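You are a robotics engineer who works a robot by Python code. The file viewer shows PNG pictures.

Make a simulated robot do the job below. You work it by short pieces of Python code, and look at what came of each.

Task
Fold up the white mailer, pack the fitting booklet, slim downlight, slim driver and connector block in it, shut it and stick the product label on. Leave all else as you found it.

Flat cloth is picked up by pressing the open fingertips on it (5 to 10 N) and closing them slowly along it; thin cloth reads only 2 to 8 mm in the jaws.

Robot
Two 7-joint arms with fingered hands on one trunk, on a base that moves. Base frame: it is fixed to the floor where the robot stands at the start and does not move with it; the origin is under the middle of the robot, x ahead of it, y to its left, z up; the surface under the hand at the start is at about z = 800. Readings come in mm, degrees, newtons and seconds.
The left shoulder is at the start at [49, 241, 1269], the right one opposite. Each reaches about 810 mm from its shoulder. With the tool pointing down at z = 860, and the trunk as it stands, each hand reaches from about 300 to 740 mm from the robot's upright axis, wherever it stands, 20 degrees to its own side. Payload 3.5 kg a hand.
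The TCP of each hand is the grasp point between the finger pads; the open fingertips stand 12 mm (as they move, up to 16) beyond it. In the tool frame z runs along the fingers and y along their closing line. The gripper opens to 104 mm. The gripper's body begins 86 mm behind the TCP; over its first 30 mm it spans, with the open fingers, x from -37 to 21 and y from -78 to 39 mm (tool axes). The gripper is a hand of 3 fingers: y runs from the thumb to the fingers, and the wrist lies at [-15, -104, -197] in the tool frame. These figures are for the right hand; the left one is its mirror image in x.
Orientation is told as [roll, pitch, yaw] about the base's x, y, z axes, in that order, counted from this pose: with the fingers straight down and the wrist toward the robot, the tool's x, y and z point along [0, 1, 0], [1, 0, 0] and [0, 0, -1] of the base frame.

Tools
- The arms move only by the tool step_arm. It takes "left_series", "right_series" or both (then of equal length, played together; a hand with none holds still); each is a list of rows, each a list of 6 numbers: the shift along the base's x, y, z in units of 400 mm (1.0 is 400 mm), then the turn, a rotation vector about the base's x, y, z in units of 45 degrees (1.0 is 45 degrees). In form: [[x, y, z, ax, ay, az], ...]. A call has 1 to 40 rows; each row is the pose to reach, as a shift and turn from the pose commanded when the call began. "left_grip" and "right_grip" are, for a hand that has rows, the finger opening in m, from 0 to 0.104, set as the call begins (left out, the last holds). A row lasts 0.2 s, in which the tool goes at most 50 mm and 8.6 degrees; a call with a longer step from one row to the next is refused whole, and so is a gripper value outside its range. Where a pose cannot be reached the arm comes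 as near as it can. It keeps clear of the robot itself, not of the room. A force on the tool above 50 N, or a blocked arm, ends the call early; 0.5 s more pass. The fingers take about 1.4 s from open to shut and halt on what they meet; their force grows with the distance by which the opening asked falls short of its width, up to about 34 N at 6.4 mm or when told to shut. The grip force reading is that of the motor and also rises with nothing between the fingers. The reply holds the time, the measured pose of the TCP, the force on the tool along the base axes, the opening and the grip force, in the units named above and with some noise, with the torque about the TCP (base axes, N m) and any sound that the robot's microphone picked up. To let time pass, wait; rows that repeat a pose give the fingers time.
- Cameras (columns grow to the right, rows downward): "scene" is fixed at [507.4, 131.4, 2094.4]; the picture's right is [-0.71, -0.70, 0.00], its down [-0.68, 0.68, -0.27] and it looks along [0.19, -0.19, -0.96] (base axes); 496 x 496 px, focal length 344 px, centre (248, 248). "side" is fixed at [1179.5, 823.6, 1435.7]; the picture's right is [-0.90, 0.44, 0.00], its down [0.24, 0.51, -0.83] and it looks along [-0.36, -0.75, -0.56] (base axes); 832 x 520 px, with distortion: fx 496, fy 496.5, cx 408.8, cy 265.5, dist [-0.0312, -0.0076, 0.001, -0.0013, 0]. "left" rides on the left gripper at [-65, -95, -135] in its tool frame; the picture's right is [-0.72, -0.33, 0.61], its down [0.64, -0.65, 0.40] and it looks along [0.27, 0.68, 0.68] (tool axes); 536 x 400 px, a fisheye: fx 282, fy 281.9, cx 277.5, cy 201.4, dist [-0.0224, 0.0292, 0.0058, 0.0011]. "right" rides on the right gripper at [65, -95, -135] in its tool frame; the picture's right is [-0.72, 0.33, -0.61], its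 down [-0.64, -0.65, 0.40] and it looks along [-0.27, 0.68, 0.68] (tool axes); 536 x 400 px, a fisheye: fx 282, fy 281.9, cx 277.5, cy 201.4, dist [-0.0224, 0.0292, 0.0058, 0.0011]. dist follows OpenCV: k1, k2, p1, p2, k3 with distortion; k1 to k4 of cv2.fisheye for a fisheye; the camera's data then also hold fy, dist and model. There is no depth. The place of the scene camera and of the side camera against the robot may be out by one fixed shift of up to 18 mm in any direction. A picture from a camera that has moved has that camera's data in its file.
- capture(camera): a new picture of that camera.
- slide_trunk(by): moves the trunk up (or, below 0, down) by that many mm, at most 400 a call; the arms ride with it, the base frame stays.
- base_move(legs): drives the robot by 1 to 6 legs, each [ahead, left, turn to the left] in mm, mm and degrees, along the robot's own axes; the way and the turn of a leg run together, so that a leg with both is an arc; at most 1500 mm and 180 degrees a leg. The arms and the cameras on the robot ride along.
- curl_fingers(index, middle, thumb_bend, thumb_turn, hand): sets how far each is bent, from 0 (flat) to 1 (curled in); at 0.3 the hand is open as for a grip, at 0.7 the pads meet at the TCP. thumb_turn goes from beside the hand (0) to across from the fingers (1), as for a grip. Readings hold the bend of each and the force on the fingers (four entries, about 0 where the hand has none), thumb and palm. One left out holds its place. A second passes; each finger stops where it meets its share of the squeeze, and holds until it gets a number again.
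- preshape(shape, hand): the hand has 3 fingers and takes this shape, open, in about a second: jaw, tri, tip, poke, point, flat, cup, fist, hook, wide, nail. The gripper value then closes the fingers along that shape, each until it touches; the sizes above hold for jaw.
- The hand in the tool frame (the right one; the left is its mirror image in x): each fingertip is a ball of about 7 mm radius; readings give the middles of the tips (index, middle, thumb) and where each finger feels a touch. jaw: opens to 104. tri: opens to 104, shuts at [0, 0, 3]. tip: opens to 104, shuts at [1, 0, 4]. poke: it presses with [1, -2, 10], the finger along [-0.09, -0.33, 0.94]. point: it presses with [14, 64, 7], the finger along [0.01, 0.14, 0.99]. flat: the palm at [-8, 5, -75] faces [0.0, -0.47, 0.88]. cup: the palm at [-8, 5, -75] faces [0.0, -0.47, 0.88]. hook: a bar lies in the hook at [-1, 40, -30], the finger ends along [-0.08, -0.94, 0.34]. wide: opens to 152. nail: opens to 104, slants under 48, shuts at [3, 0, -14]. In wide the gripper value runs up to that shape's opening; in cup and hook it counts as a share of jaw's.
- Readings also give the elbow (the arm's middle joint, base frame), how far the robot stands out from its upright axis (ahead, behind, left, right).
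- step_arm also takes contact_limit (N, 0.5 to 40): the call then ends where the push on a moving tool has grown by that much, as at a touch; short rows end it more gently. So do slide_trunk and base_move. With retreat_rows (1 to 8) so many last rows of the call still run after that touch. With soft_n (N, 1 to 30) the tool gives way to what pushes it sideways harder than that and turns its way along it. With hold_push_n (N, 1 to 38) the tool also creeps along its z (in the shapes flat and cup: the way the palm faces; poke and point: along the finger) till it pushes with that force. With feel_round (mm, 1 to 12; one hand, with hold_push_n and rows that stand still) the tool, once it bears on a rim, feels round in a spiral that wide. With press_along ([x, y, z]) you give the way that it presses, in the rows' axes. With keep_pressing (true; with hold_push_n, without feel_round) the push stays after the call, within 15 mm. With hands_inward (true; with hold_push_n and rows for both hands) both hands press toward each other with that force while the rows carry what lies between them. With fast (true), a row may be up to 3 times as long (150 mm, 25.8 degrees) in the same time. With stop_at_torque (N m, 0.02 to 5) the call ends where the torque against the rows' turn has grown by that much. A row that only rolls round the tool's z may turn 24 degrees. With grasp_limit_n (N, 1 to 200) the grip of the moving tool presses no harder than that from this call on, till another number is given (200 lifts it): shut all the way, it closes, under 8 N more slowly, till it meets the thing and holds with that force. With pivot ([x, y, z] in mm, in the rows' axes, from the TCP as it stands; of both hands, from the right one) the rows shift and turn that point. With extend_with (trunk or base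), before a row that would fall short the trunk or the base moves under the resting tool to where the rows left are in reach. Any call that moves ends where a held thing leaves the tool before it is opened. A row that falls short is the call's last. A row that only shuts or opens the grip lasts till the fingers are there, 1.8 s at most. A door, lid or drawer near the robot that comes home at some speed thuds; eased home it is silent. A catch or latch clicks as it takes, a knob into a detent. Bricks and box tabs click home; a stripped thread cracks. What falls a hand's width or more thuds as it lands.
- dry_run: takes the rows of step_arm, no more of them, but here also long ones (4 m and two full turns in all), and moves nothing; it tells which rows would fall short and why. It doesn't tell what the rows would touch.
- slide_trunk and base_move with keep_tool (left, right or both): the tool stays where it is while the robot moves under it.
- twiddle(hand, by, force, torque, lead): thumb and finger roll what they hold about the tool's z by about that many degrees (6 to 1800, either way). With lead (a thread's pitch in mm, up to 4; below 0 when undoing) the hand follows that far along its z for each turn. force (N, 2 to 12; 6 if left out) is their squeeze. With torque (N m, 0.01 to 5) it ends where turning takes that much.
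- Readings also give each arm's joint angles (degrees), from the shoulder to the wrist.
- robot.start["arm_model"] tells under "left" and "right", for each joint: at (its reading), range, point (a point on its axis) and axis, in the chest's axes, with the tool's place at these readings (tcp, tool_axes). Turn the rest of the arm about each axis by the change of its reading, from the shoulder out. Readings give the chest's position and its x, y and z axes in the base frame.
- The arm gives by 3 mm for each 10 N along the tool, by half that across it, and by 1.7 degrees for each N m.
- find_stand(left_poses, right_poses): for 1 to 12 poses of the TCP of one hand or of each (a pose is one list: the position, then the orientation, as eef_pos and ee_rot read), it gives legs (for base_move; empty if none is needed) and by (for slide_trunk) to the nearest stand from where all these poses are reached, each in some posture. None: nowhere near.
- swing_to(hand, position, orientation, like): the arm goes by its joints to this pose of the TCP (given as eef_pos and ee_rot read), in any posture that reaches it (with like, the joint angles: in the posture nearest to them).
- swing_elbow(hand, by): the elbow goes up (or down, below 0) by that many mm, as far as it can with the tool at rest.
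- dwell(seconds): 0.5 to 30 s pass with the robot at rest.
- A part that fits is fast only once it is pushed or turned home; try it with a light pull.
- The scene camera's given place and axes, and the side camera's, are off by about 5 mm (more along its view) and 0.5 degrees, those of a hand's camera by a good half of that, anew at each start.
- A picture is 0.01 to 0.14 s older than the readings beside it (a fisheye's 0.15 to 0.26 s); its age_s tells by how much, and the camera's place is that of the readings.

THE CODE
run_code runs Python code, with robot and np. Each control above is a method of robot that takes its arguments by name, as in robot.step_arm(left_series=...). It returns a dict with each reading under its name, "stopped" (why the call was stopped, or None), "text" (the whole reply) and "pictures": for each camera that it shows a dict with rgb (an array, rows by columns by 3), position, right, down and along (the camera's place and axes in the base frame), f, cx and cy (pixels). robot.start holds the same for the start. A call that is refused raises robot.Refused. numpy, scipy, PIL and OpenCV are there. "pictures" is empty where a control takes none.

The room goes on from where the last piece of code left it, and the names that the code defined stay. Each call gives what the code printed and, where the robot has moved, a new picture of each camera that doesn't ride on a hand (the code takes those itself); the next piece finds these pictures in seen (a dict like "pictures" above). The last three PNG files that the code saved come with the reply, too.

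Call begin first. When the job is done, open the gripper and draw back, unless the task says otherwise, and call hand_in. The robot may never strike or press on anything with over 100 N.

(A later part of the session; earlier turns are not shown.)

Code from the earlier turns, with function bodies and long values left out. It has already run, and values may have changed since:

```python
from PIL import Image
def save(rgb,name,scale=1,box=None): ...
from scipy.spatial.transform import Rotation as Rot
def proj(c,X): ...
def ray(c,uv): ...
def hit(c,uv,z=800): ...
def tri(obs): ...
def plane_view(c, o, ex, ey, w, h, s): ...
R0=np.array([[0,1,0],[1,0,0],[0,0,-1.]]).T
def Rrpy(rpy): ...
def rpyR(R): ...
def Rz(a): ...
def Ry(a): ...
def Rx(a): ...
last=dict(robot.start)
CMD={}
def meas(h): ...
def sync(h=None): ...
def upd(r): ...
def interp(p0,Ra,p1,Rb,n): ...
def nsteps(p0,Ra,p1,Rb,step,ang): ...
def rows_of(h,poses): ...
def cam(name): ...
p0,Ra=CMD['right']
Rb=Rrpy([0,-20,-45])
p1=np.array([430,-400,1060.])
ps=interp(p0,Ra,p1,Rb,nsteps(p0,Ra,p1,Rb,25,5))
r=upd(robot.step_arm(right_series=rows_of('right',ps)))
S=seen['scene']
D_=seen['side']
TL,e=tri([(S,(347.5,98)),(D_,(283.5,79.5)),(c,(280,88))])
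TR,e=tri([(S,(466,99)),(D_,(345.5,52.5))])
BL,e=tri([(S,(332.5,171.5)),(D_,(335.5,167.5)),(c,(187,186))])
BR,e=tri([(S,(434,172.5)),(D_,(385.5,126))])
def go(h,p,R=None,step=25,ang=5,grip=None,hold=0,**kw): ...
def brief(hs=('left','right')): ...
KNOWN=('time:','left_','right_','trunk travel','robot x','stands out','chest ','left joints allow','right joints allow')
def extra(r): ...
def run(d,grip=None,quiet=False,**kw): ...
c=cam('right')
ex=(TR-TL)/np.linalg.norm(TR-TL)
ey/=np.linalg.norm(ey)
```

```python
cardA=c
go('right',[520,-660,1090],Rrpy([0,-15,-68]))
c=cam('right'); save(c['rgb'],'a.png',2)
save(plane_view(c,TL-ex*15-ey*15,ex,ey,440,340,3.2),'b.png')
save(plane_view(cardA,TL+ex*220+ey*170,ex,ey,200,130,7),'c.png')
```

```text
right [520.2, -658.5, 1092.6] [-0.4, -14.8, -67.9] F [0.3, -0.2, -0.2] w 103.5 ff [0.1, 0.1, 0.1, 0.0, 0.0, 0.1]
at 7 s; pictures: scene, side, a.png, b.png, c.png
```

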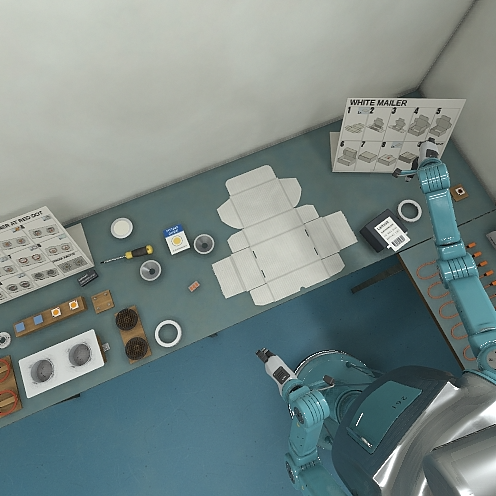

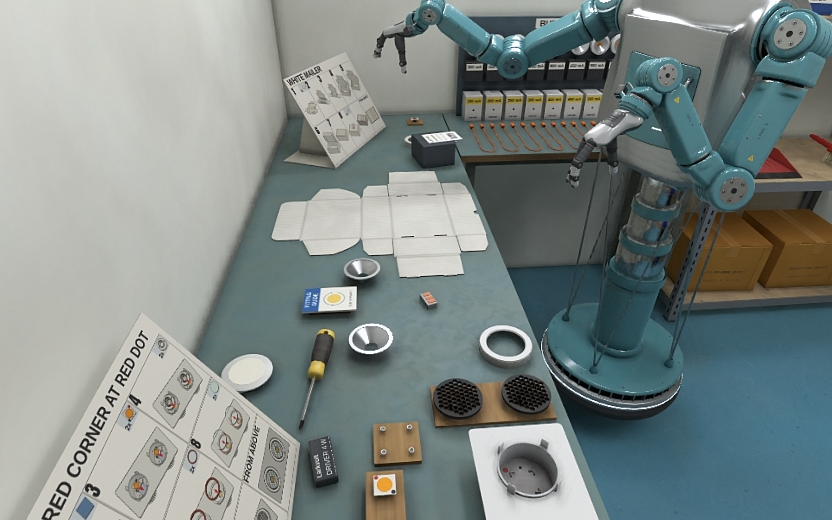

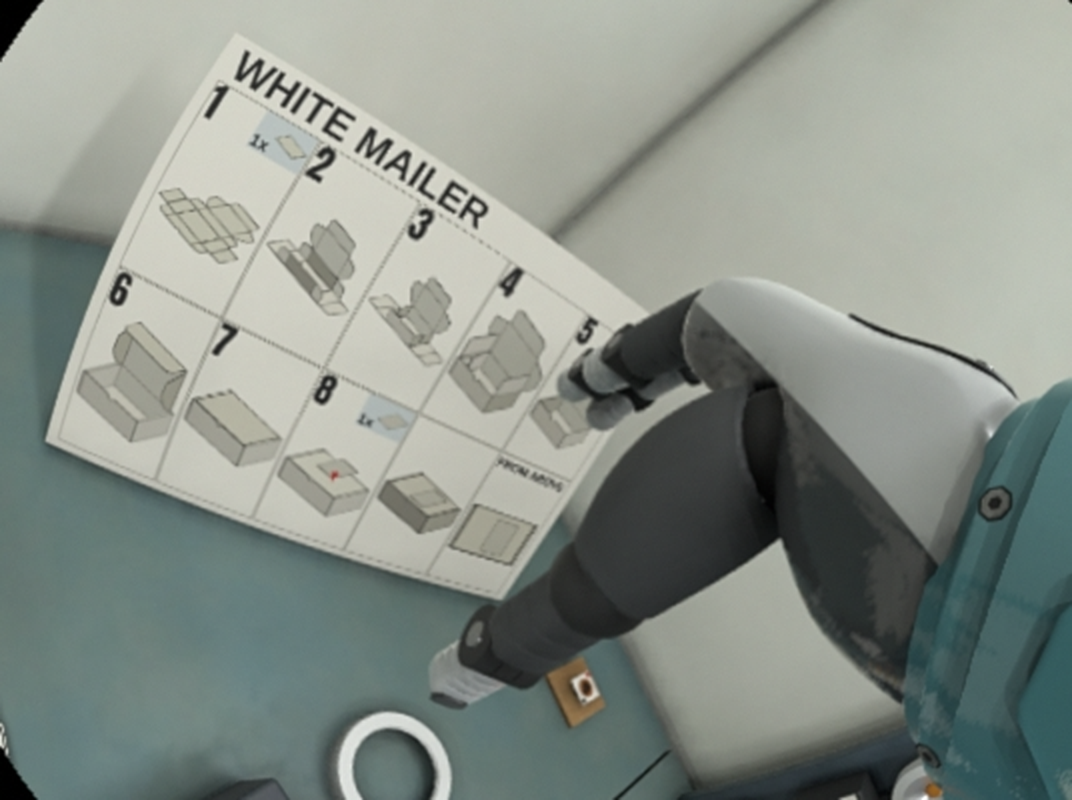

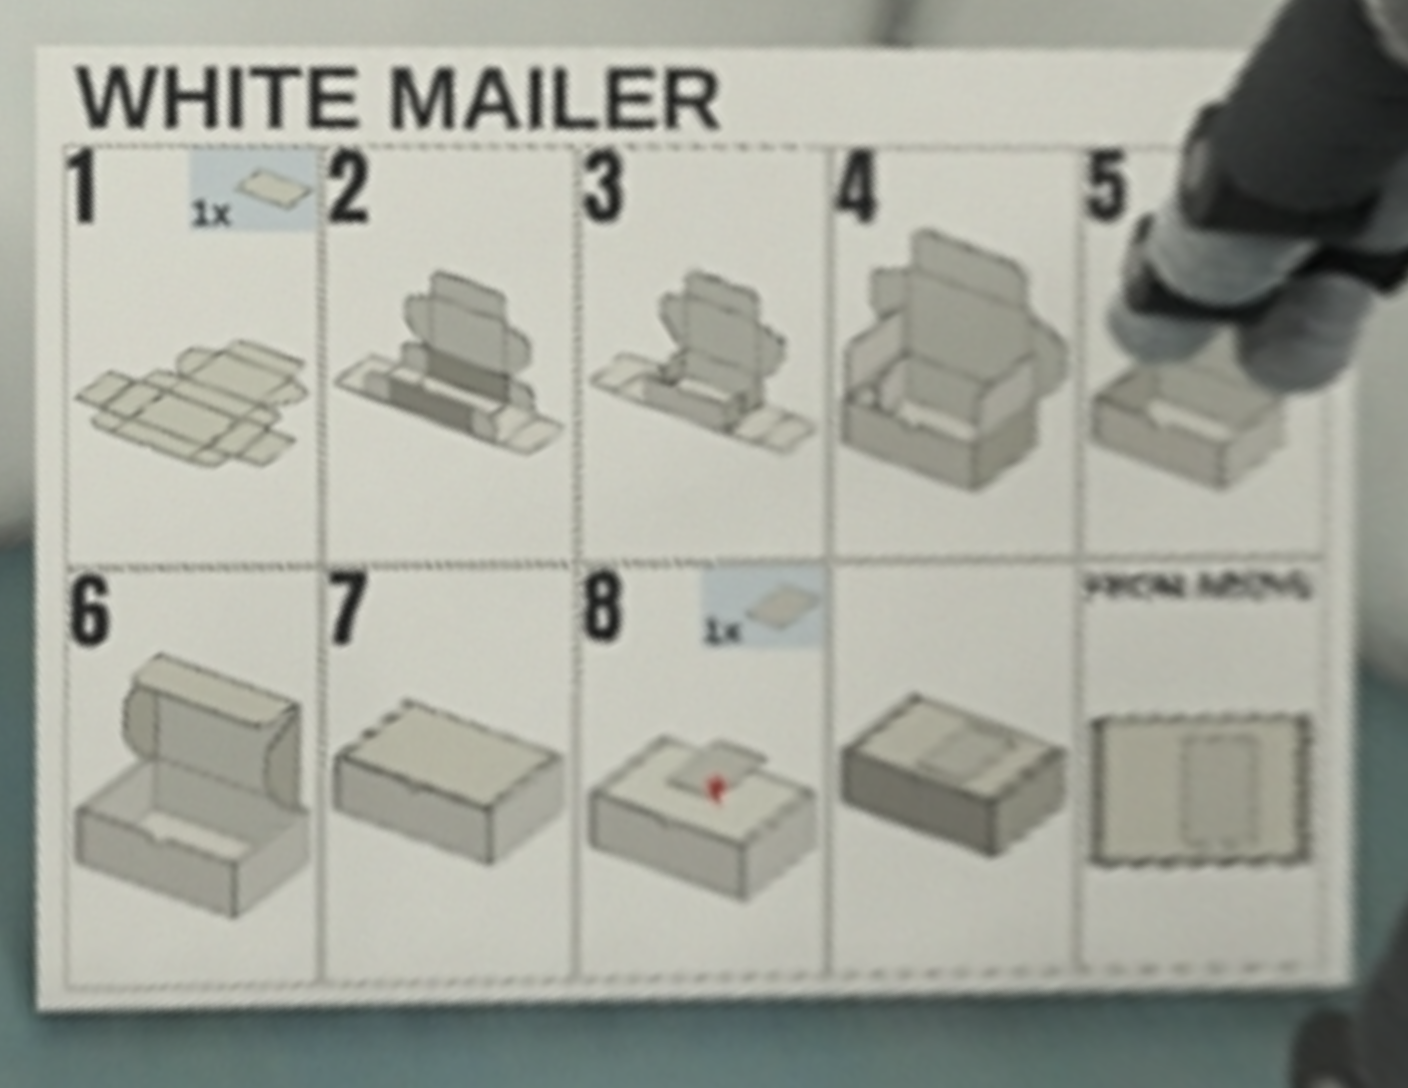

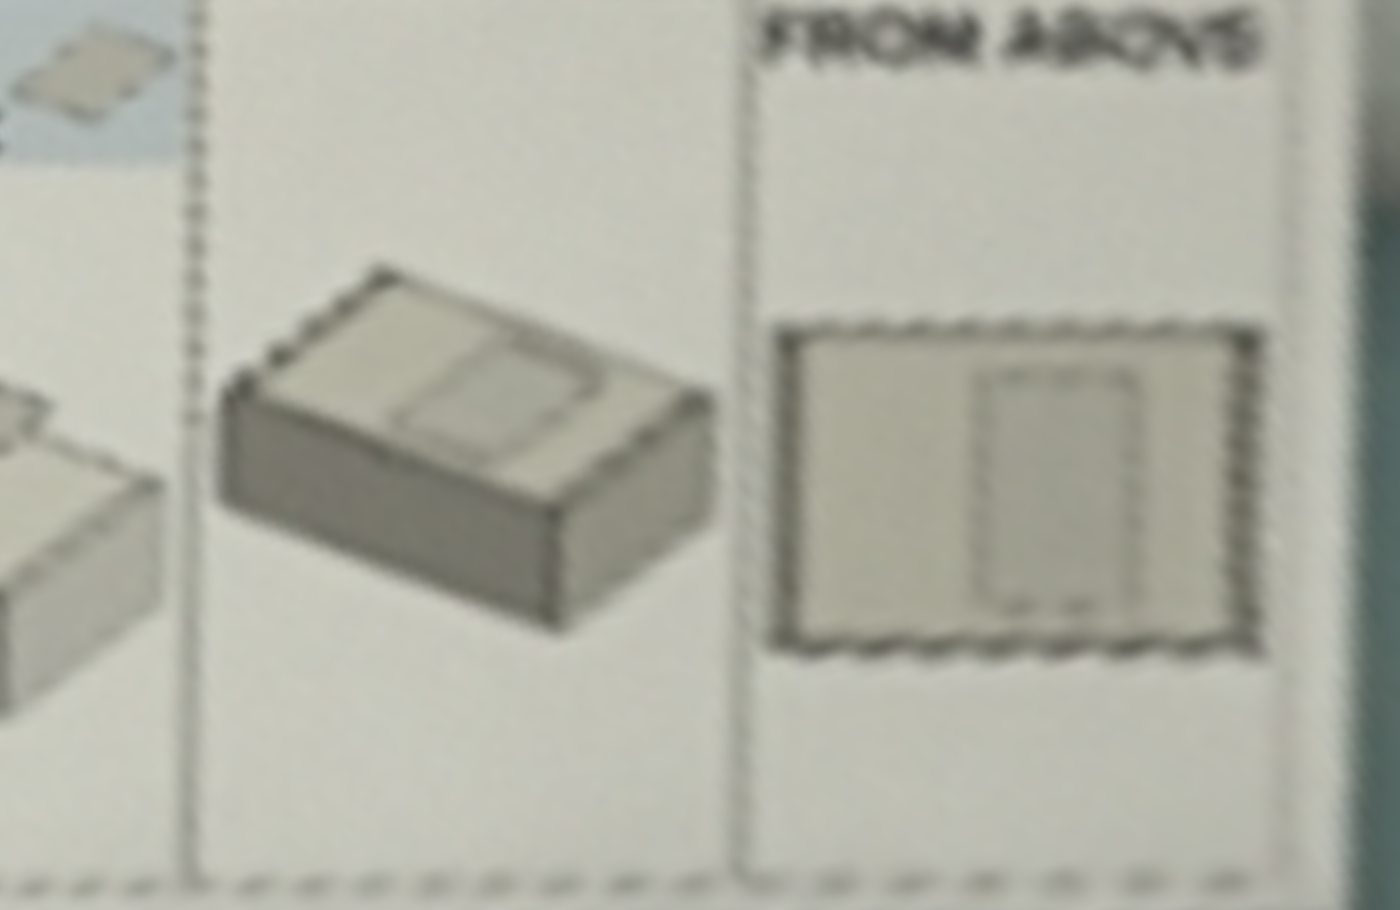

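```python
go('right',[440,-450,1090],Rrpy([0,0,-40]))
go('right',[430,-220,1040],Rrpy([0,0,0]))
go('left',[430,220,1040],Rrpy([0,0,0]))
r=upd(robot.base_move(legs=[[0,0,-20.6],[110,20,0]])); print(r['text']); sync()
cl=cam('left');cr=cam('right')
save(cl['rgb'],'a.png',2);save(cr['rgb'],'b.png',2)
```

```text
right [438.1, -448.4, 1088.9] [0.1, 0.2, -40.0] F [0.1, -0.6, -1.1] w 103.6 ff [0.1, 0.0, 0.0, 0.0, 0.1, 0.0]
  right [427.5, -223.5, 1042.6] [-0.3, 0.1, 0.2] F [0.2, 0.3, -0.4] w 103.6 ff [0.0, 0.1, 0.0, 0.0, 0.0, 0.0]
  left [430.3, 220.8, 1041.0] [-0.1, 0.0, 0.0] F [1.0, -0.2, 0.5] w 103.6 ff [0.0, 0.0, 0.0, 0.1, 0.0, 0.0]
time: 15.7
left_eef_pos: [590.0, 36.6, 1042.7]
left_ee_rot: [0.0, 0.0, -20.3]
left_ft_force: [0.1, 0.2, -0.2]
left_wrist_torque: [0.03, -0.01, 0.04]
left_grip_width: 103.6
left_gripper_force: 0.0
left_shape: jaw
left_bend: [0.3, 0.3, 0.3, 0.97]
left_finger forces: [0.1, 0.0, 0.0, 0.1, 0.0, 0.1]
left_fingertips: [[-6.0, 58.5, 2.9], [10.3, 58.4, 4.0], [-0.3, -59.6, 1.6]]
left_joint angles: [28.2, 20.8, -12.5, 134.5, 18.4, -114.9, 25.7]
left_elbow: [406.9, 234.4, 1021.1]
right_eef_pos: [434.3, -377.6, 1043.3]
right_ee_rot: [-0.2, 0.1, -20.3]
right_ft_force: [-0.4, -0.8, -1.0]
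right_wrist_torque: [-0.01, 0.0, -0.01]
right_grip_width: 103.6
right_gripper_force: 0.0
right_shape: jaw
right_bend: [0.3, 0.3, 0.3, 0.97]
right_finger forces: [0.0, 0.1, 0.1, 0.0, 0.0, 0.1]
right_fingertips: [[5.7, 57.7, 3.1], [-11.2, 58.8, 4.2], [0.4, -59.4, 2.0]]
right_joint angles: [37.5, 43.0, -29.1, 135.0, 35.2, -103.9, 48.9]
right_elbow: [141.0, -499.6, 1092.4]
trunk travel left (down, up): [-365.0, 389.0]
robot x, y, heading: [110.9, -21.8, -20.5]
stands out: [506.0, 240.0, 406.0, 510.0]
chest position: [136.8, -29.7, 1271.1]
chest axes: [[0.934, -0.3481, -0.081], [0.3492, 0.937, 0.0], [0.0759, -0.0283, 0.9967]]
at 16 s; pictures: scene, side, a.png, b.png
```

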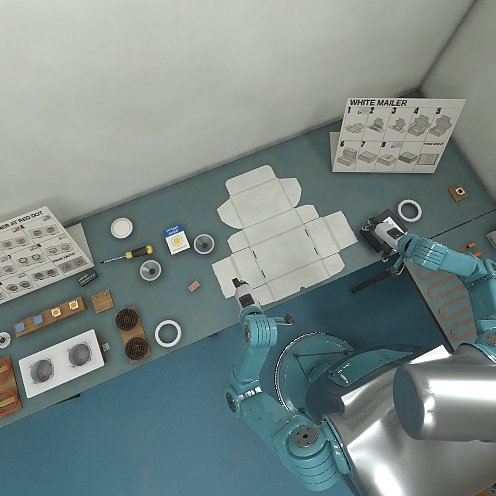

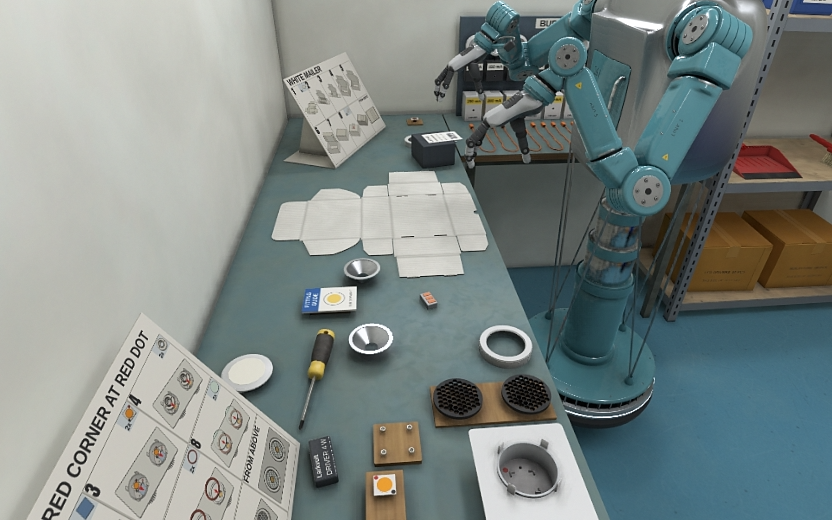

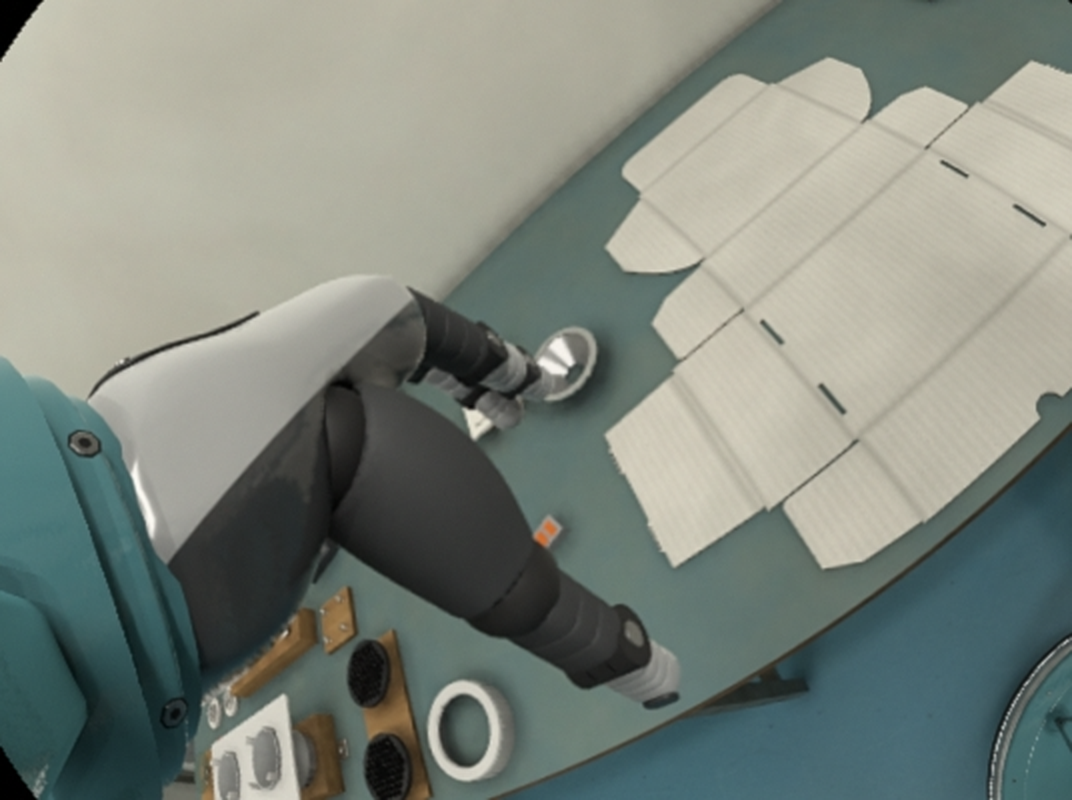

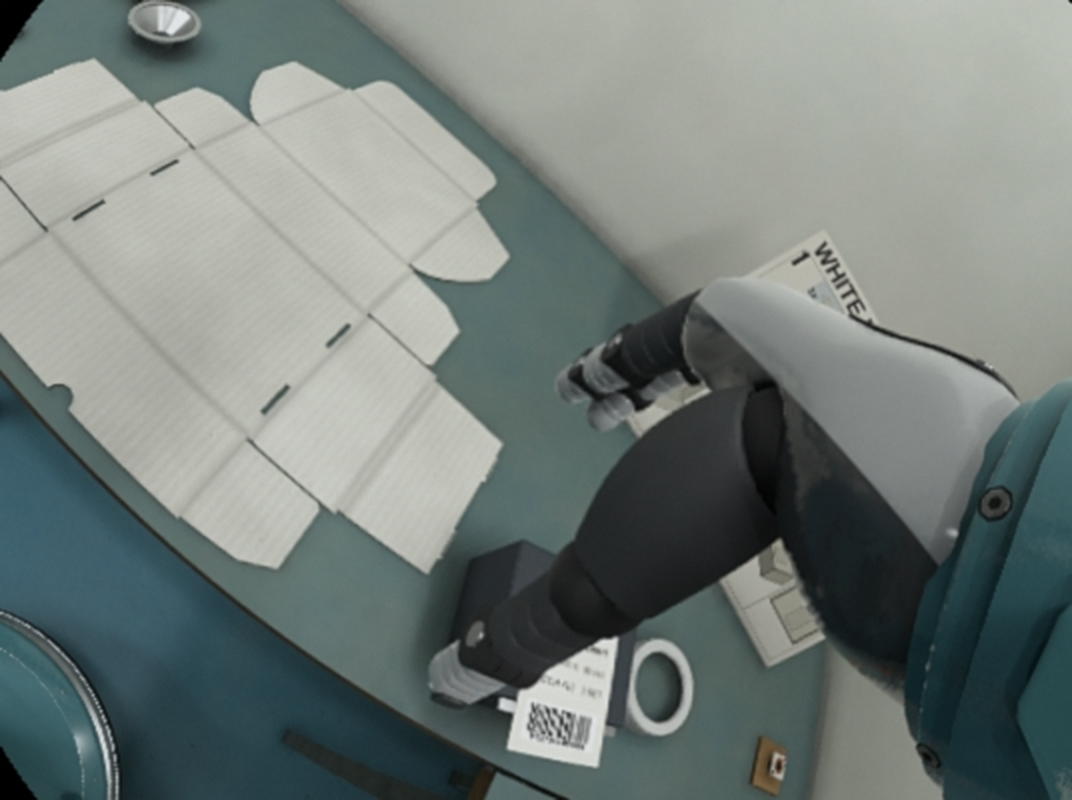

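```python
from PIL import ImageDraw
WO=np.array([639.,-218,800]); WA=-20.8; WR=Rz(WA)
def W(p): return WO+np.asarray(p,float)@WR.T
def Wi(p): return (np.asarray(p,float)-WO)@WR
def top(c,x0,x1,y0,y1,s=2,z=0,grid=50,lab=True):
    im=plane_view(c,W([x1,y1,z]),WR@[0,-1,0],WR@[-1,0,0],y1-y0,x1-x0,s)
    I=Image.fromarray(im); d=ImageDraw.Draw(I,'RGBA')
    if grid:
        for x in np.arange(np.ceil(x0/grid)*grid,x1+1,grid):
            d.line([(0,(x1-x)*s),(I.width,(x1-x)*s)],fill=(255,0,0,60)); d.text((2,(x1-x)*s),str(int(x)),fill=(255,255,0,255))
        for y in np.arange(np.ceil(y0/grid)*grid,y1+1,grid):
            d.line([((y1-y)*s,0),((y1-y)*s,I.height)],fill=(255,0,0,60)); d.text(((y1-y)*s+2,2),str(int(y)),fill=(255,255,0,255))
    return np.array(I)
save(top(cl,-200,400,-320,320,2),'a.png'); save(top(cr,-200,400,-320,320,2),'b.png')
for a,b in [((742,311),(194,148)),((858,440),(47,229)),((927,148),(370,316)),((608,435),(94,59)),((605,247),(296,62)),((828,57),(509,257)),((1031,61),(502,444))]:
    X,e=tri([(cl,np.array(a)/2-.25),(cr,np.array(b)/2-.25)]); print(Wi(X).round(1),np.round(e,1))
```

```text
[ 82.4 116.8  -0.7] [0.1 0.1]
[-75.9 117.6   1.6] [0.4 0.4]
[  77.5 -119.3    0.6] [0.4 0.4]
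[ 72.6 275.3   2.9] [0.4 0.4]
[279.2 172.1   0.3] [0.3 0.3]
[ 268.6 -177.9    3.3] [1.5 1.5]
[  65.9 -277.8    2.9] [0.8 0.8]
at 16 s; pictures: a.png, b.png
```

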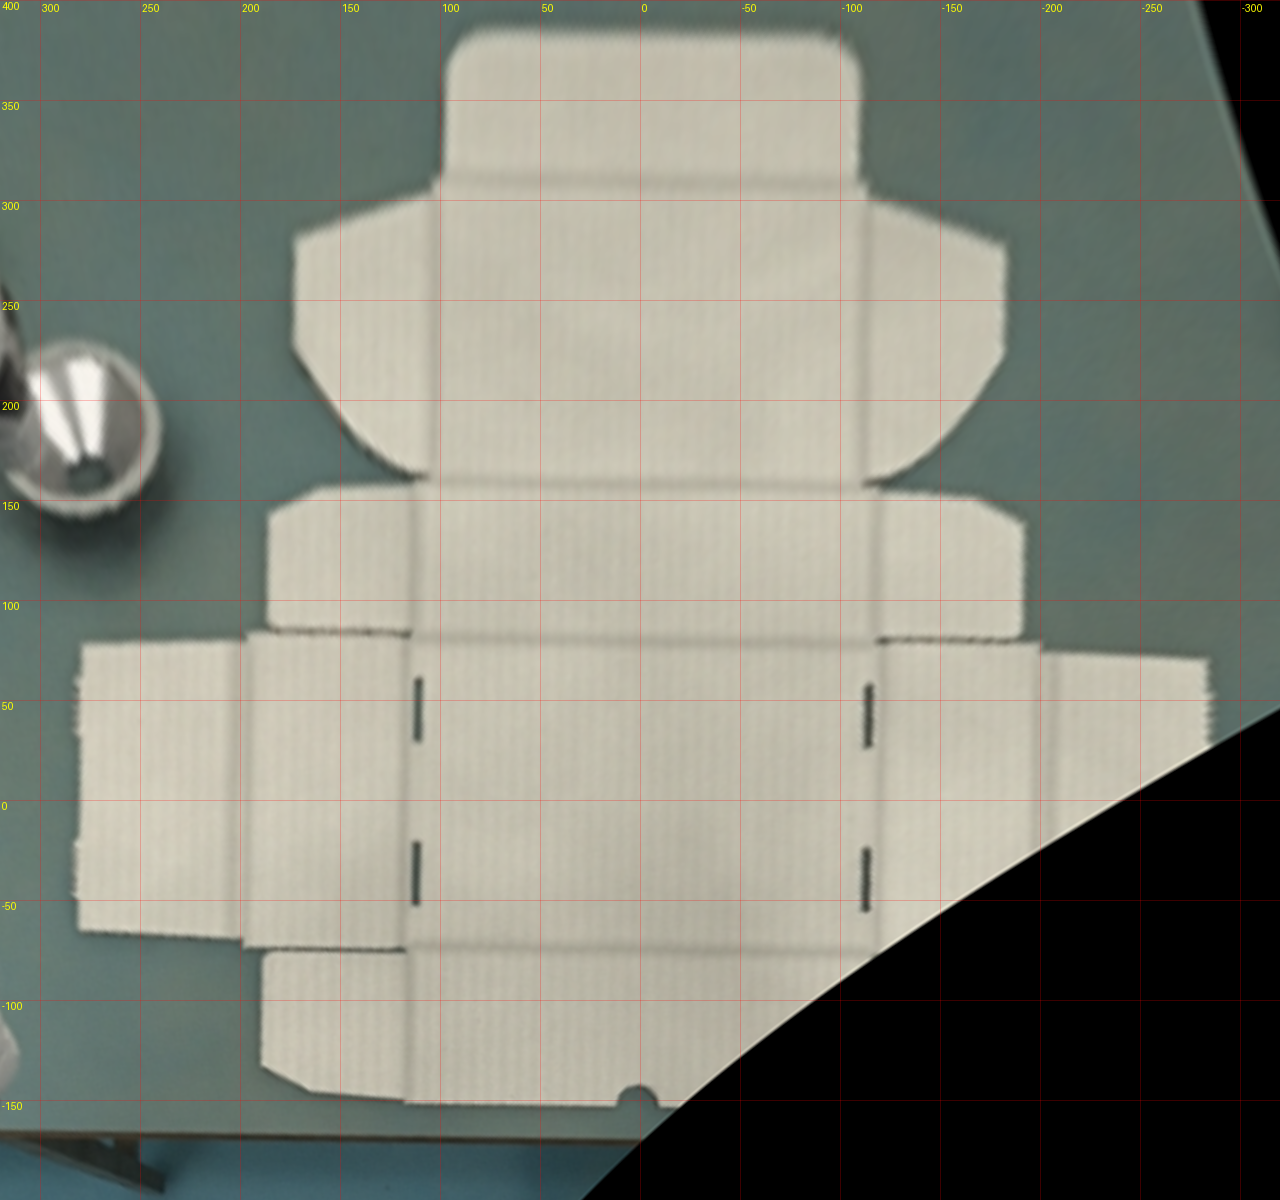

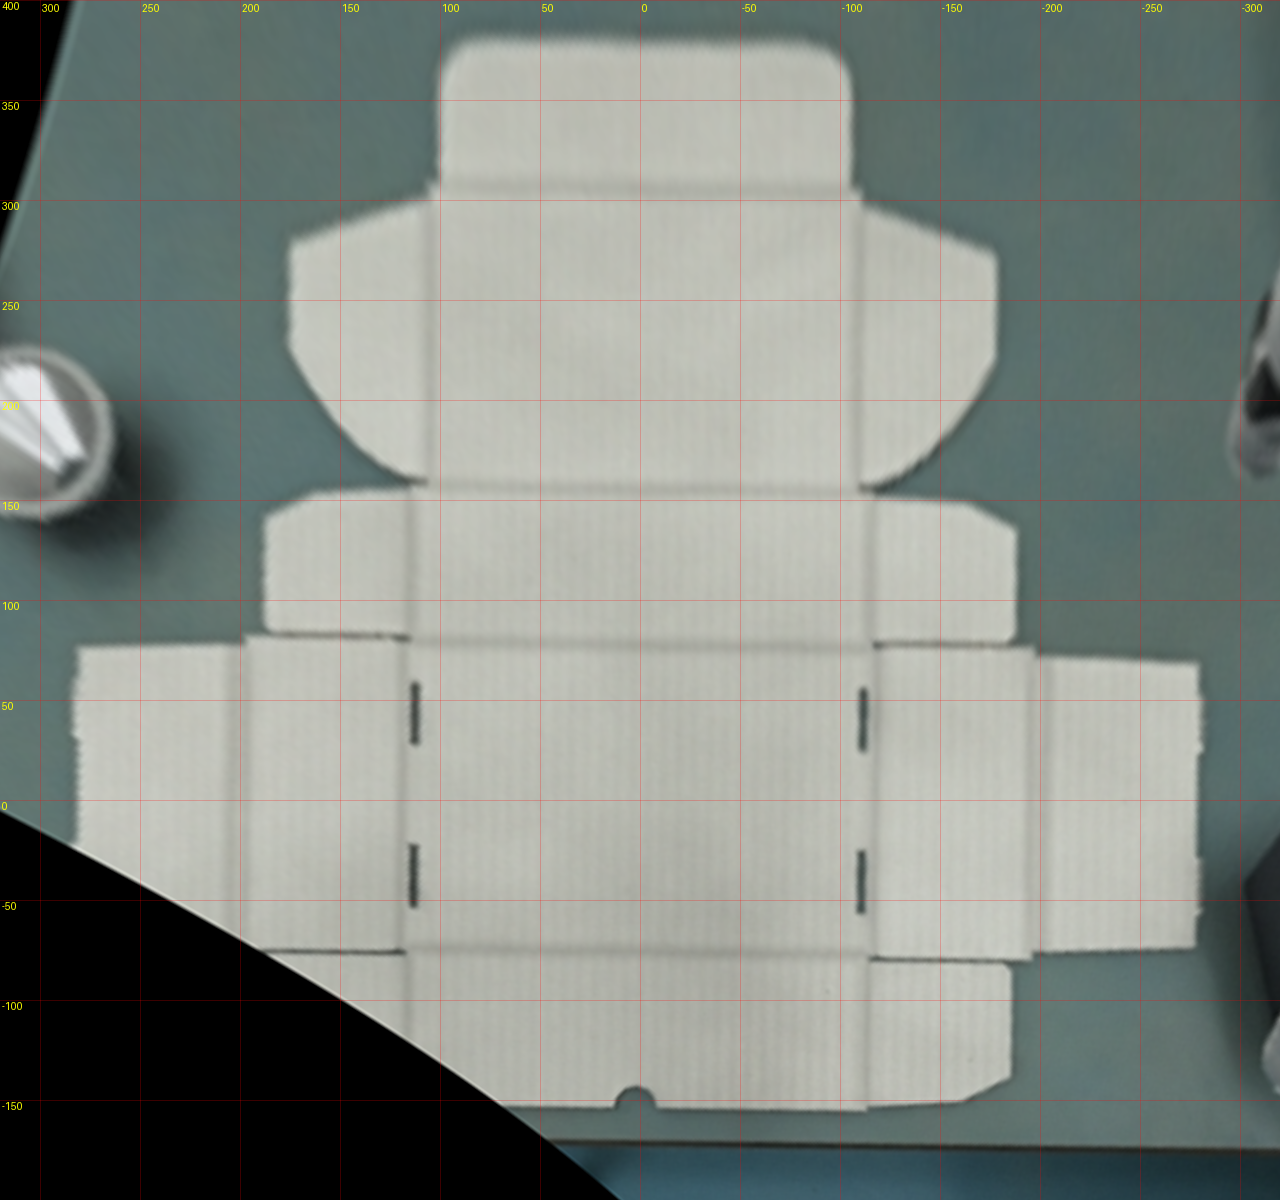

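```python
WO=W([1.5,1,0]); WA=-21.6; WR=Rz(WA)
def RW(roll=0,pitch=0,yaw=0): return WR@Rrpy([roll,pitch,yaw])
def wpose(h):
    p,R=meas(h); return Wi(p).round(1),rpyR(WR.T@R).round(1)
def tips(h):
    p,R=meas(h); return Wi(p+np.array(last[h+'_fingertips'])@R.T)
def brief(hs=('left','right')):
    for h in hs:
        p,o=wpose(h)
        print(' ',h,p.tolist(),o.tolist(),'F',(np.array(last[h+'_ft_force'])@WR).round(1).tolist(),'w',last[h+'_grip_width'],'ff',last[h+'_finger forces'],'tips',tips(h).round(1).tolist())
def gow(h,p,R=None,**kw): return go(h,W(p),R,**kw)
def shape(h,s):
    r=upd(robot.preshape(shape=s,hand=h)); extra(r); return r
def curl(h,**kw):
    r=upd(robot.curl_fingers(hand=h,**kw)); extra(r); return r
def look(c,X,fov=40,n=500,up=(0,0,1)):
    # virtual pinhole view toward work point X
    p=np.asarray(c['position']); d=W(X)-p; L=np.linalg.norm(d); d/=L
    r=np.cross(d,WR@np.array(up,float)); r/=np.linalg.norm(r); dn=np.cross(d,r)
    w=2*L*np.tan(np.radians(fov/2))
    return plane_view(c,W(X)-r*w/2-dn*w/2,r,dn,w*(1+1e-6),w*(1+1e-6),n/w)[:n,:n]
gow('right',[-20,-20,200],RW(0,0,0))
gow('left',[-20,170,130],RW(0,0,-70))
ims=[]
for s in ['jaw','poke','point','flat','hook','nail']:
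    shape('right',s); print(s,last['right_bend'],last['right_fingertips'],last['right_grip_width'])
    c=cam('left'); ims.append(look(c,[-20,-20,240],50,460))
save(np.vstack([np.hstack(ims[:3]),np.hstack(ims[3:])]),'a.png')
save(c['rgb'],'b.png',2)
```

```text
  right [-20.4, -21.5, 199.4] [-0.2, -0.2, 0.1] F [0.4, 0.5, -0.4] w 103.6 ff [0.0, 0.0, 0.1, 0.0, 0.0, 0.0] tips [[37.3, -15.7, 196.5], [38.5, -32.6, 195.4], [-79.8, -21.2, 197.2]]
  left [-20.9, 169.9, 127.5] [0.0, -0.2, -70.3] F [-0.1, -0.5, 0.9] w 103.6 ff [0.0, 0.0, 0.0, 0.0, 0.1, 0.0] tips [[-6.8, 112.8, 124.8], [8.5, 118.4, 123.7], [-41.3, 225.9, 125.7]]
jaw [0.3, 0.3, 0.3, 0.97] [[5.7, 57.7, 3.1], [-11.2, 58.8, 4.2], [0.4, -59.4, 2.0]] 103.6
poke [0.68, 0.89, 1.0, 0.93] [[1.9, 4.4, 4.6], [-8.9, -2.5, -40.9], [11.0, 2.4, -38.0]] 0.0
point [0.25, 0.98, 0.97, 0.61] [[14.5, 66.7, -1.1], [-9.9, -6.9, -54.6], [19.4, 35.2, -28.6]] 0.0
flat [0.02, 0.06, 0.34, 0.24] [[11.5, 94.3, -21.8], [-11.3, 98.1, -12.1], [41.4, 56.1, -46.3]] 96.2
hook [0.57, 0.48, 0.34, 0.15] [[7.6, 35.1, -14.5], [-11.2, 39.4, -6.8], [46.4, 49.1, -41.4]] 40.0
nail [0.33, 0.9, 0.32, 0.92] [[0.8, 55.7, 3.1], [-8.7, -1.8, -43.1], [7.8, -55.0, 3.2]] 94.1
at 29 s; pictures: scene, side, a.png, b.png
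```

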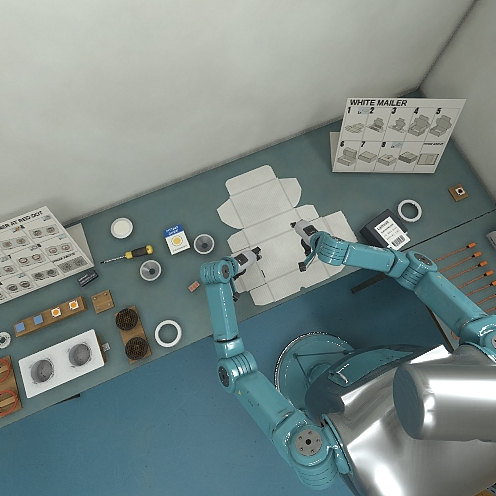

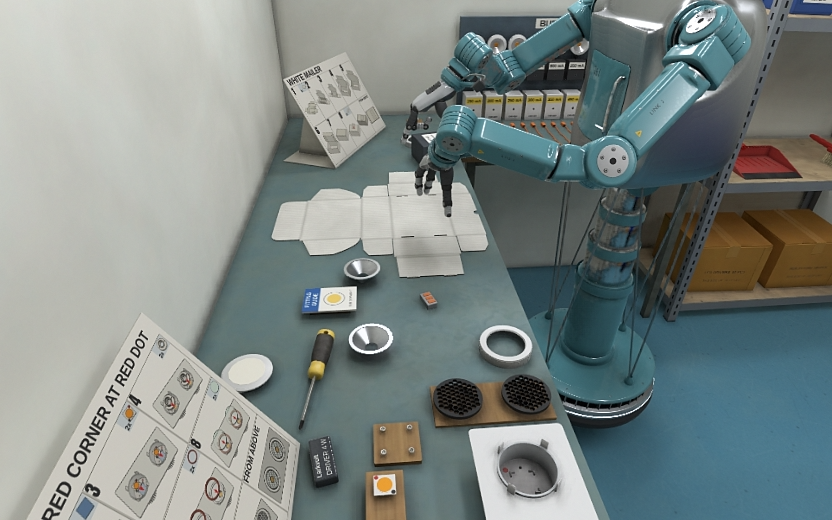

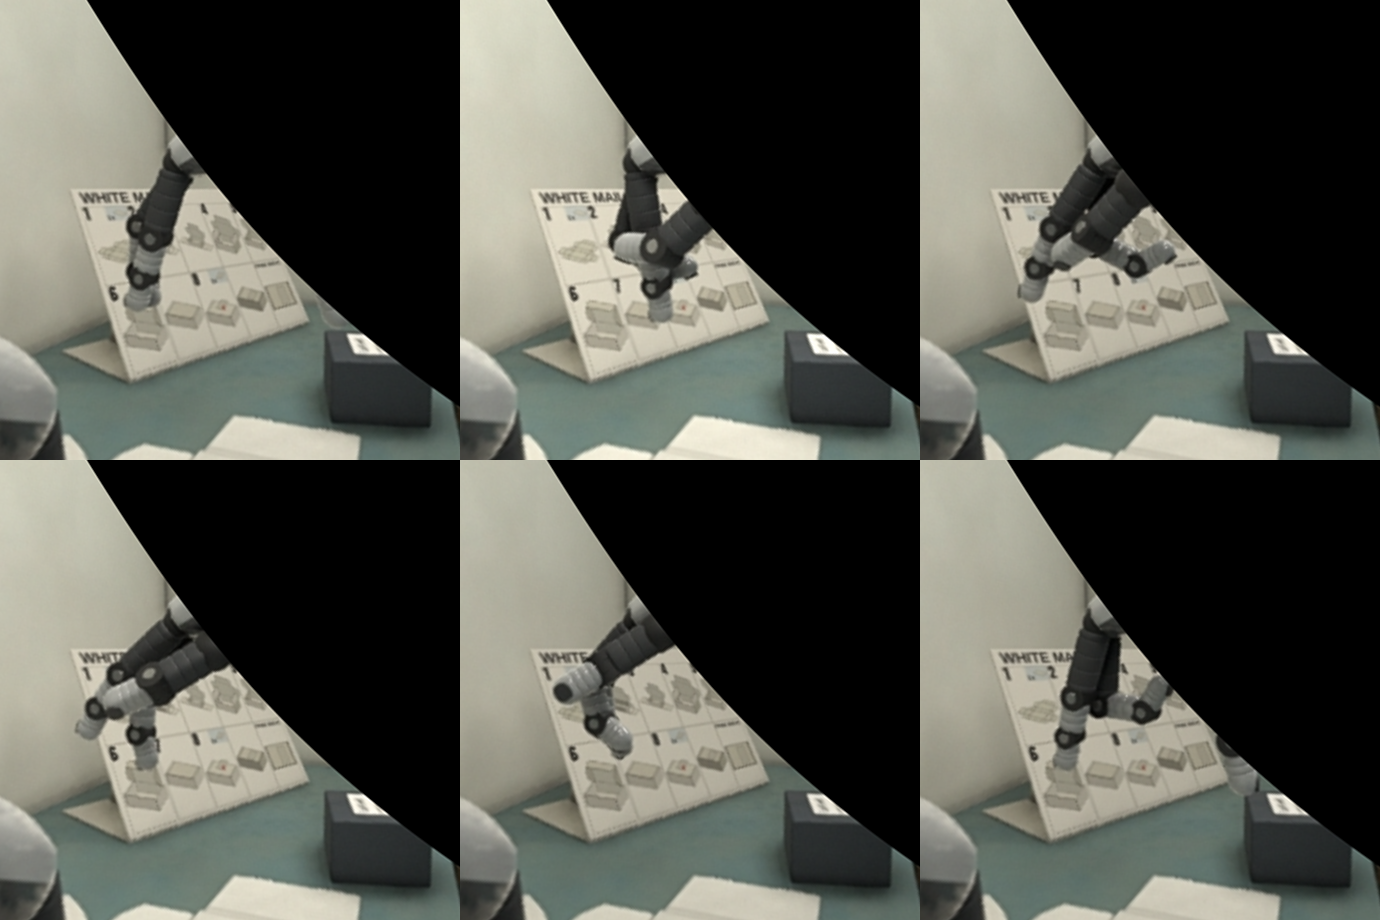

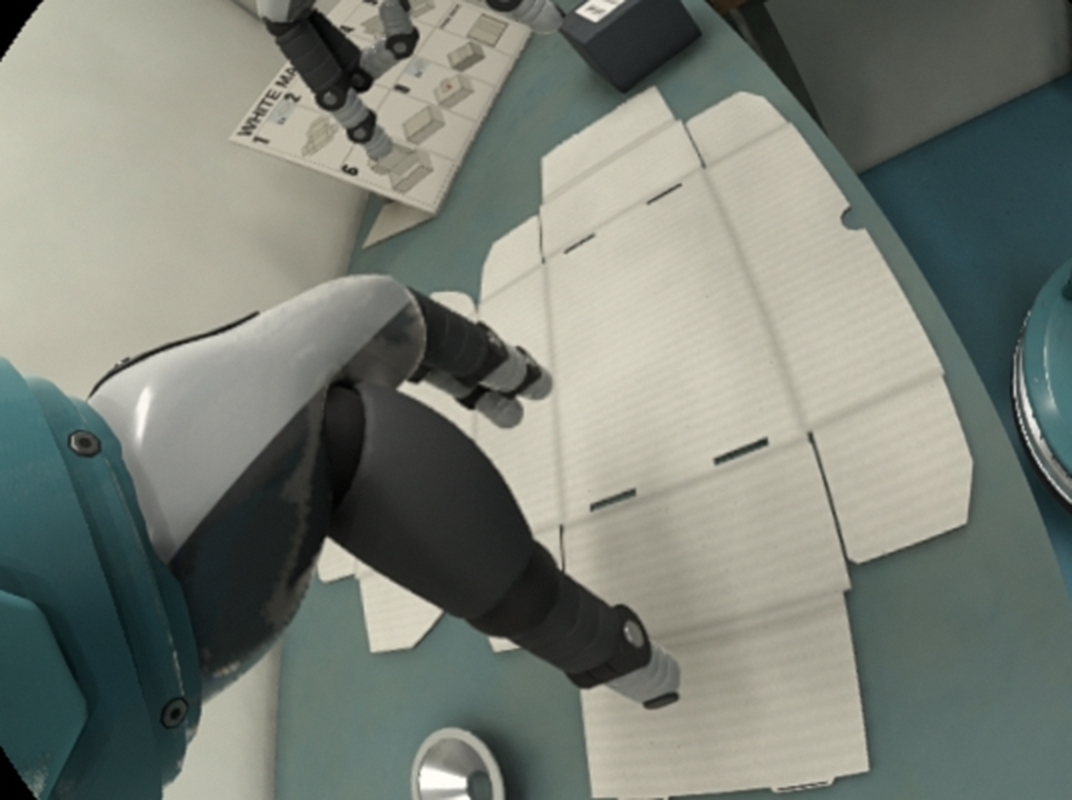

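```python
gow('right',[10,-10,90],RW(0,0,0))
gow('left',[0,180,110],RW(0,-20,-70))
def grip(h,w,n=1,**kw):
    return run({h:[CMD[h]]*n},grip={h:w},quiet=True,**kw)
ims=[]
def snap(tag):
    print(tag,last['right_bend'],last['right_fingertips'],last['right_grip_width'])
    c=cam('left'); ims.append(look(c,[0,-10,145],44,460)); return c
grip('right',45); snap('nail45')
grip('right',20); snap('nail20')
grip('right',0); snap('nail0')
shape('right','wide'); snap('wide')
shape('right','jaw'); grip('right',0); snap('jaw0')
shape('right','poke'); c=snap('poke')
save(np.vstack([np.hstack(ims[:3]),np.hstack(ims[3:])]),'a.png')
```

```text
right [10.0, -15.0, 88.5] [-0.2, -0.2, 0.1] F [0.3, -0.2, 0.0] w 93.0 ff [0.1, 0.0, 0.1, 0.0, 0.0, 0.1] tips [[68.6, -14.9, 86.8], [5.3, -23.6, 136.1], [-48.8, -15.3, 87.2]]
  left [-0.3, 179.7, 109.2] [0.1, -20.2, -70.3] F [-0.3, -0.3, 0.8] w 103.6 ff [0.0, 0.0, 0.1, 0.0, 0.0, 0.1] tips [[12.9, 125.0, 126.7], [28.3, 130.3, 125.6], [-19.3, 231.7, 87.1]]
nail45 [0.62, 0.93, 0.4, 1.0] [[1.3, 28.9, -14.0], [-8.8, -4.5, -47.6], [1.5, -30.1, -14.6]] 43.7
nail20 [0.73, 0.93, 0.5, 1.0] [[3.0, 15.6, -15.8], [-8.8, -4.5, -47.6], [2.1, -16.4, -15.2]] 18.6
nail0 [0.76, 0.93, 0.52, 1.0] [[3.3, 5.2, -13.3], [-8.8, -4.5, -47.6], [2.2, -7.3, -13.8]] 0.0
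wide [0.18, 0.19, 0.0, 1.0] [[4.6, 78.2, -12.2], [-11.7, 77.3, -9.9], [-0.2, -80.2, -11.1]] 147.5
jaw0 [0.7, 0.71, 0.7, 1.0] [[5.7, 4.3, 4.1], [-11.3, 3.5, 4.1], [0.2, -5.6, 3.1]] 0.1
poke [0.65, 0.9, 1.0, 0.92] [[0.5, 7.4, 5.1], [-8.8, -4.1, -42.0], [12.3, 2.3, -37.9]] 0.1
at 47 s; pictures: scene, side, a.png
```

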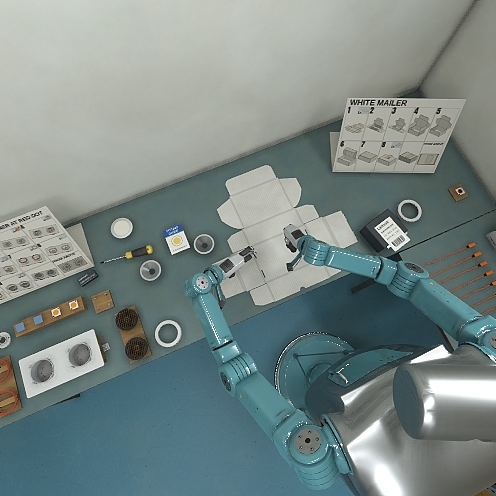

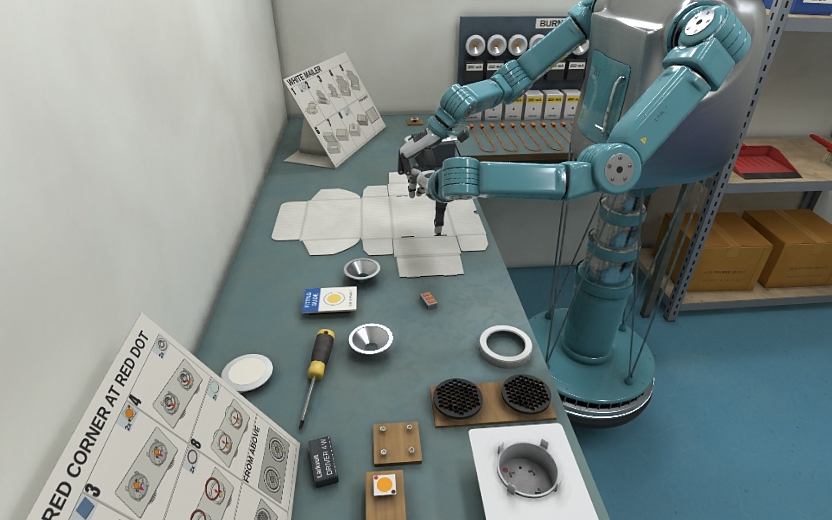

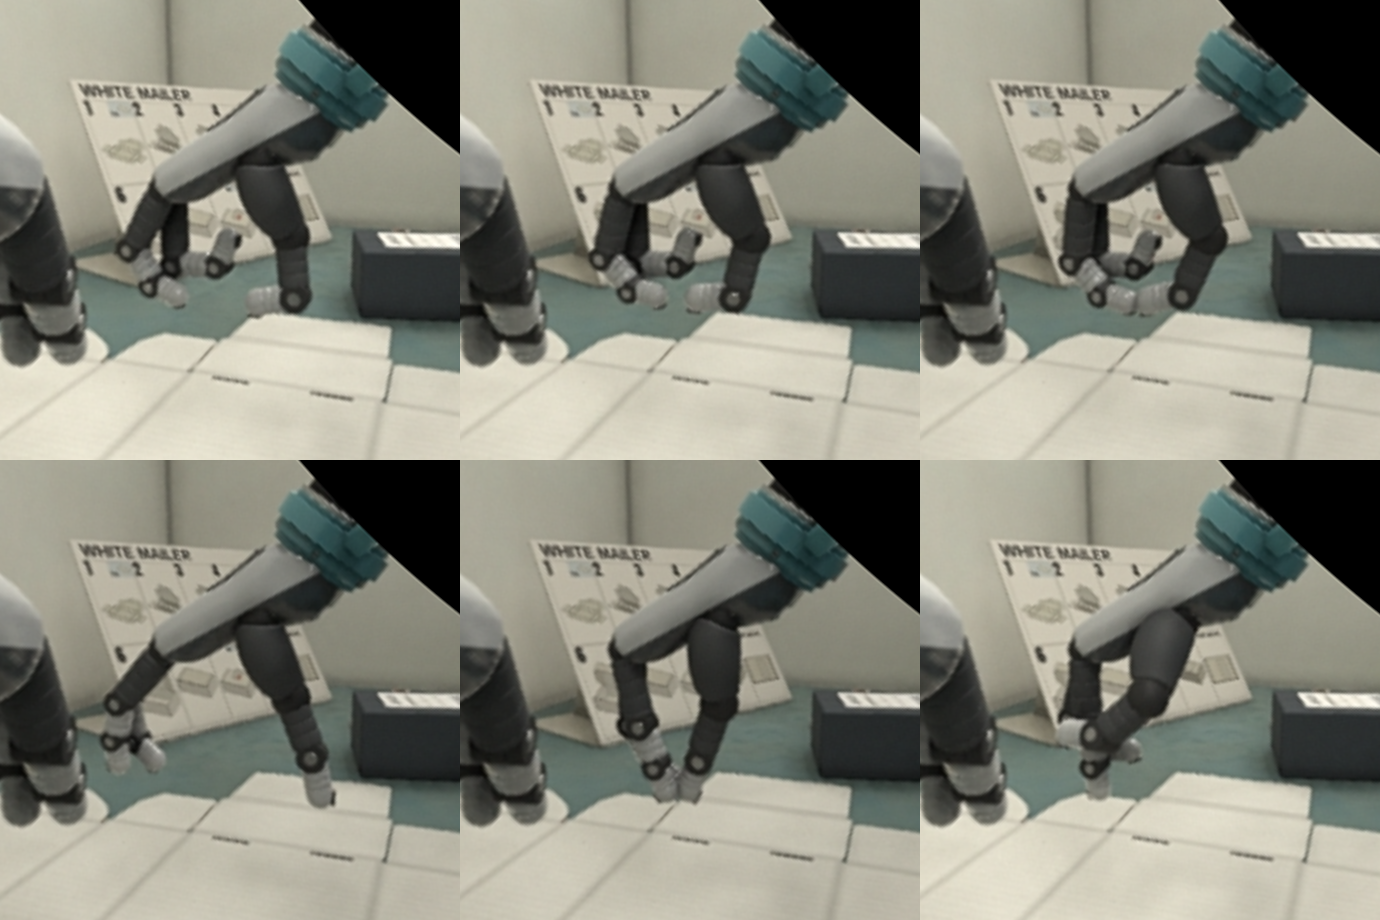

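```python
gow('left',[-80,200,130],RW(0,0,-20))
def touch(h,d,lim=2,step=2.0,**kw):
    p,R=CMD[h]; d=WR@np.array(d,float); n=int(np.ceil(np.linalg.norm(d)/step))
    return run({h:interp(p,R,p+d,R,n)},contact_limit=lim,**kw)
def dwell(t=0.5,hs=('left','right')):
    r=upd(robot.dwell(seconds=t)); extra(r); brief(hs); return r
gow('right',[-125,-225,30],RW(0,0,30))
gow('right',[-125,-225,20])
touch('right',[0,0,-14],1.5,1); dwell(0.5,['right'])
gow('right',[-125,-225,25])
gow('right',[0,-50,25],RW(0,0,50))
gow('right',[0,-50,20])
touch('right',[0,0,-14],1.5,1); dwell(0.5,['right'])
```

```text
left [-80.1, 201.3, 128.5] [-0.3, 0.1, -20.0] F [0.0, -0.3, -0.1] w 103.6 ff [0.0, 0.0, 0.0, 0.1, 0.1, 0.0] tips [[-27.2, 175.6, 125.5], [-21.7, 190.9, 124.3], [-136.2, 221.4, 127.0]]
  right [-126.4, -222.9, 29.7] [0.0, 0.0, 29.9] F [-0.1, -0.6, -0.8] w 0.1 ff [0.1, 0.1, 0.0, 0.1, 0.1, 0.1] tips [[-128.6, -220.2, 26.5], [-125.5, -232.0, 76.1], [-132.1, -218.9, 71.2]]
  right [-126.2, -223.7, 17.6] [0.0, 0.0, 29.9] F [1.0, -0.4, -0.4] w 0.1 ff [0.0, 0.0, 0.0, 0.1, 0.1, 0.0] tips [[-128.4, -221.0, 14.4], [-125.3, -232.7, 64.0], [-131.9, -219.7, 59.1]]
  >> stopped in row 11 (right hand): the force on the tool changed by as much as was asked; the commanded pose now lies on the row's line, as far along as the tool got
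STOPPED stopped in row 11 (right hand): the force on the tool changed by as much as was asked; the commanded pose now lies on the row's line, as far along as the tool got
  right [-127.4, -225.8, 10.7] [0.1, -0.2, 29.8] F [0.4, -0.6, -0.5] w 0.1 ff [0.0, 0.1, 0.0, 0.1, 0.1, 0.0] tips [[-129.7, -224.8, 7.9], [-126.6, -235.1, 57.1], [-133.2, -222.0, 52.2]]
  right [-127.1, -226.0, 10.7] [0.1, -0.2, 29.8] F [-0.4, -0.9, 0.5] w 0.1 ff [0.6, 0.1, 0.0, 0.1, 0.0, 0.0] tips [[-129.4, -224.9, 7.9], [-126.4, -235.2, 57.1], [-132.9, -222.1, 52.2]]
  right [-124.7, -224.7, 24.8] [0.1, -0.2, 29.8] F [-0.0, 0.1, 1.0] w 0.1 ff [0.0, 0.1, 0.0, 0.0, 0.0, 0.0] tips [[-125.0, -222.2, 20.9], [-124.0, -233.9, 71.2], [-130.5, -220.8, 66.3]]
  right [0.7, -50.6, 22.8] [-0.1, 0.2, 50.2] F [-0.4, 0.0, -0.4] w 0.1 ff [0.0, 0.1, 0.2, 0.0, 0.0, 0.0] tips [[-0.4, -48.4, 18.9], [4.7, -58.6, 69.2], [-6.0, -48.7, 64.3]]
  right [1.7, -51.5, 19.2] [0.1, 0.0, 50.0] F [-0.5, 0.4, -0.6] w 0.1 ff [0.1, 0.0, 0.0, 0.0, 0.0, 0.0] tips [[0.6, -49.2, 15.3], [5.7, -59.8, 65.6], [-5.0, -49.8, 60.7]]
  >> stopped in row 8 (right hand): the force on the tool changed by as much as was asked; the commanded pose now lies on the row's line, as far along as the tool got
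STOPPED stopped in row 8 (right hand): the force on the tool changed by as much as was asked; the commanded pose now lies on the row's line, as far along as the tool got
  right [0.8, -50.1, 14.7] [0.1, 0.1, 50.0] F [-0.6, -0.0, 1.4] w 0.1 ff [0.6, 0.0, 0.0, 0.0, 0.0, 0.0] tips [[-0.4, -47.9, 10.8], [4.8, -58.4, 61.1], [-5.9, -48.4, 56.2]]
  right [0.9, -50.0, 14.7] [0.1, 0.0, 50.0] F [0.2, -0.5, -0.6] w 0.1 ff [0.1, 0.1, 0.0, 0.1, 0.1, 0.0] tips [[-0.2, -47.7, 10.8], [4.9, -58.3, 61.1], [-5.8, -48.3, 56.2]]
at 62 s; pictures: scene, side
```

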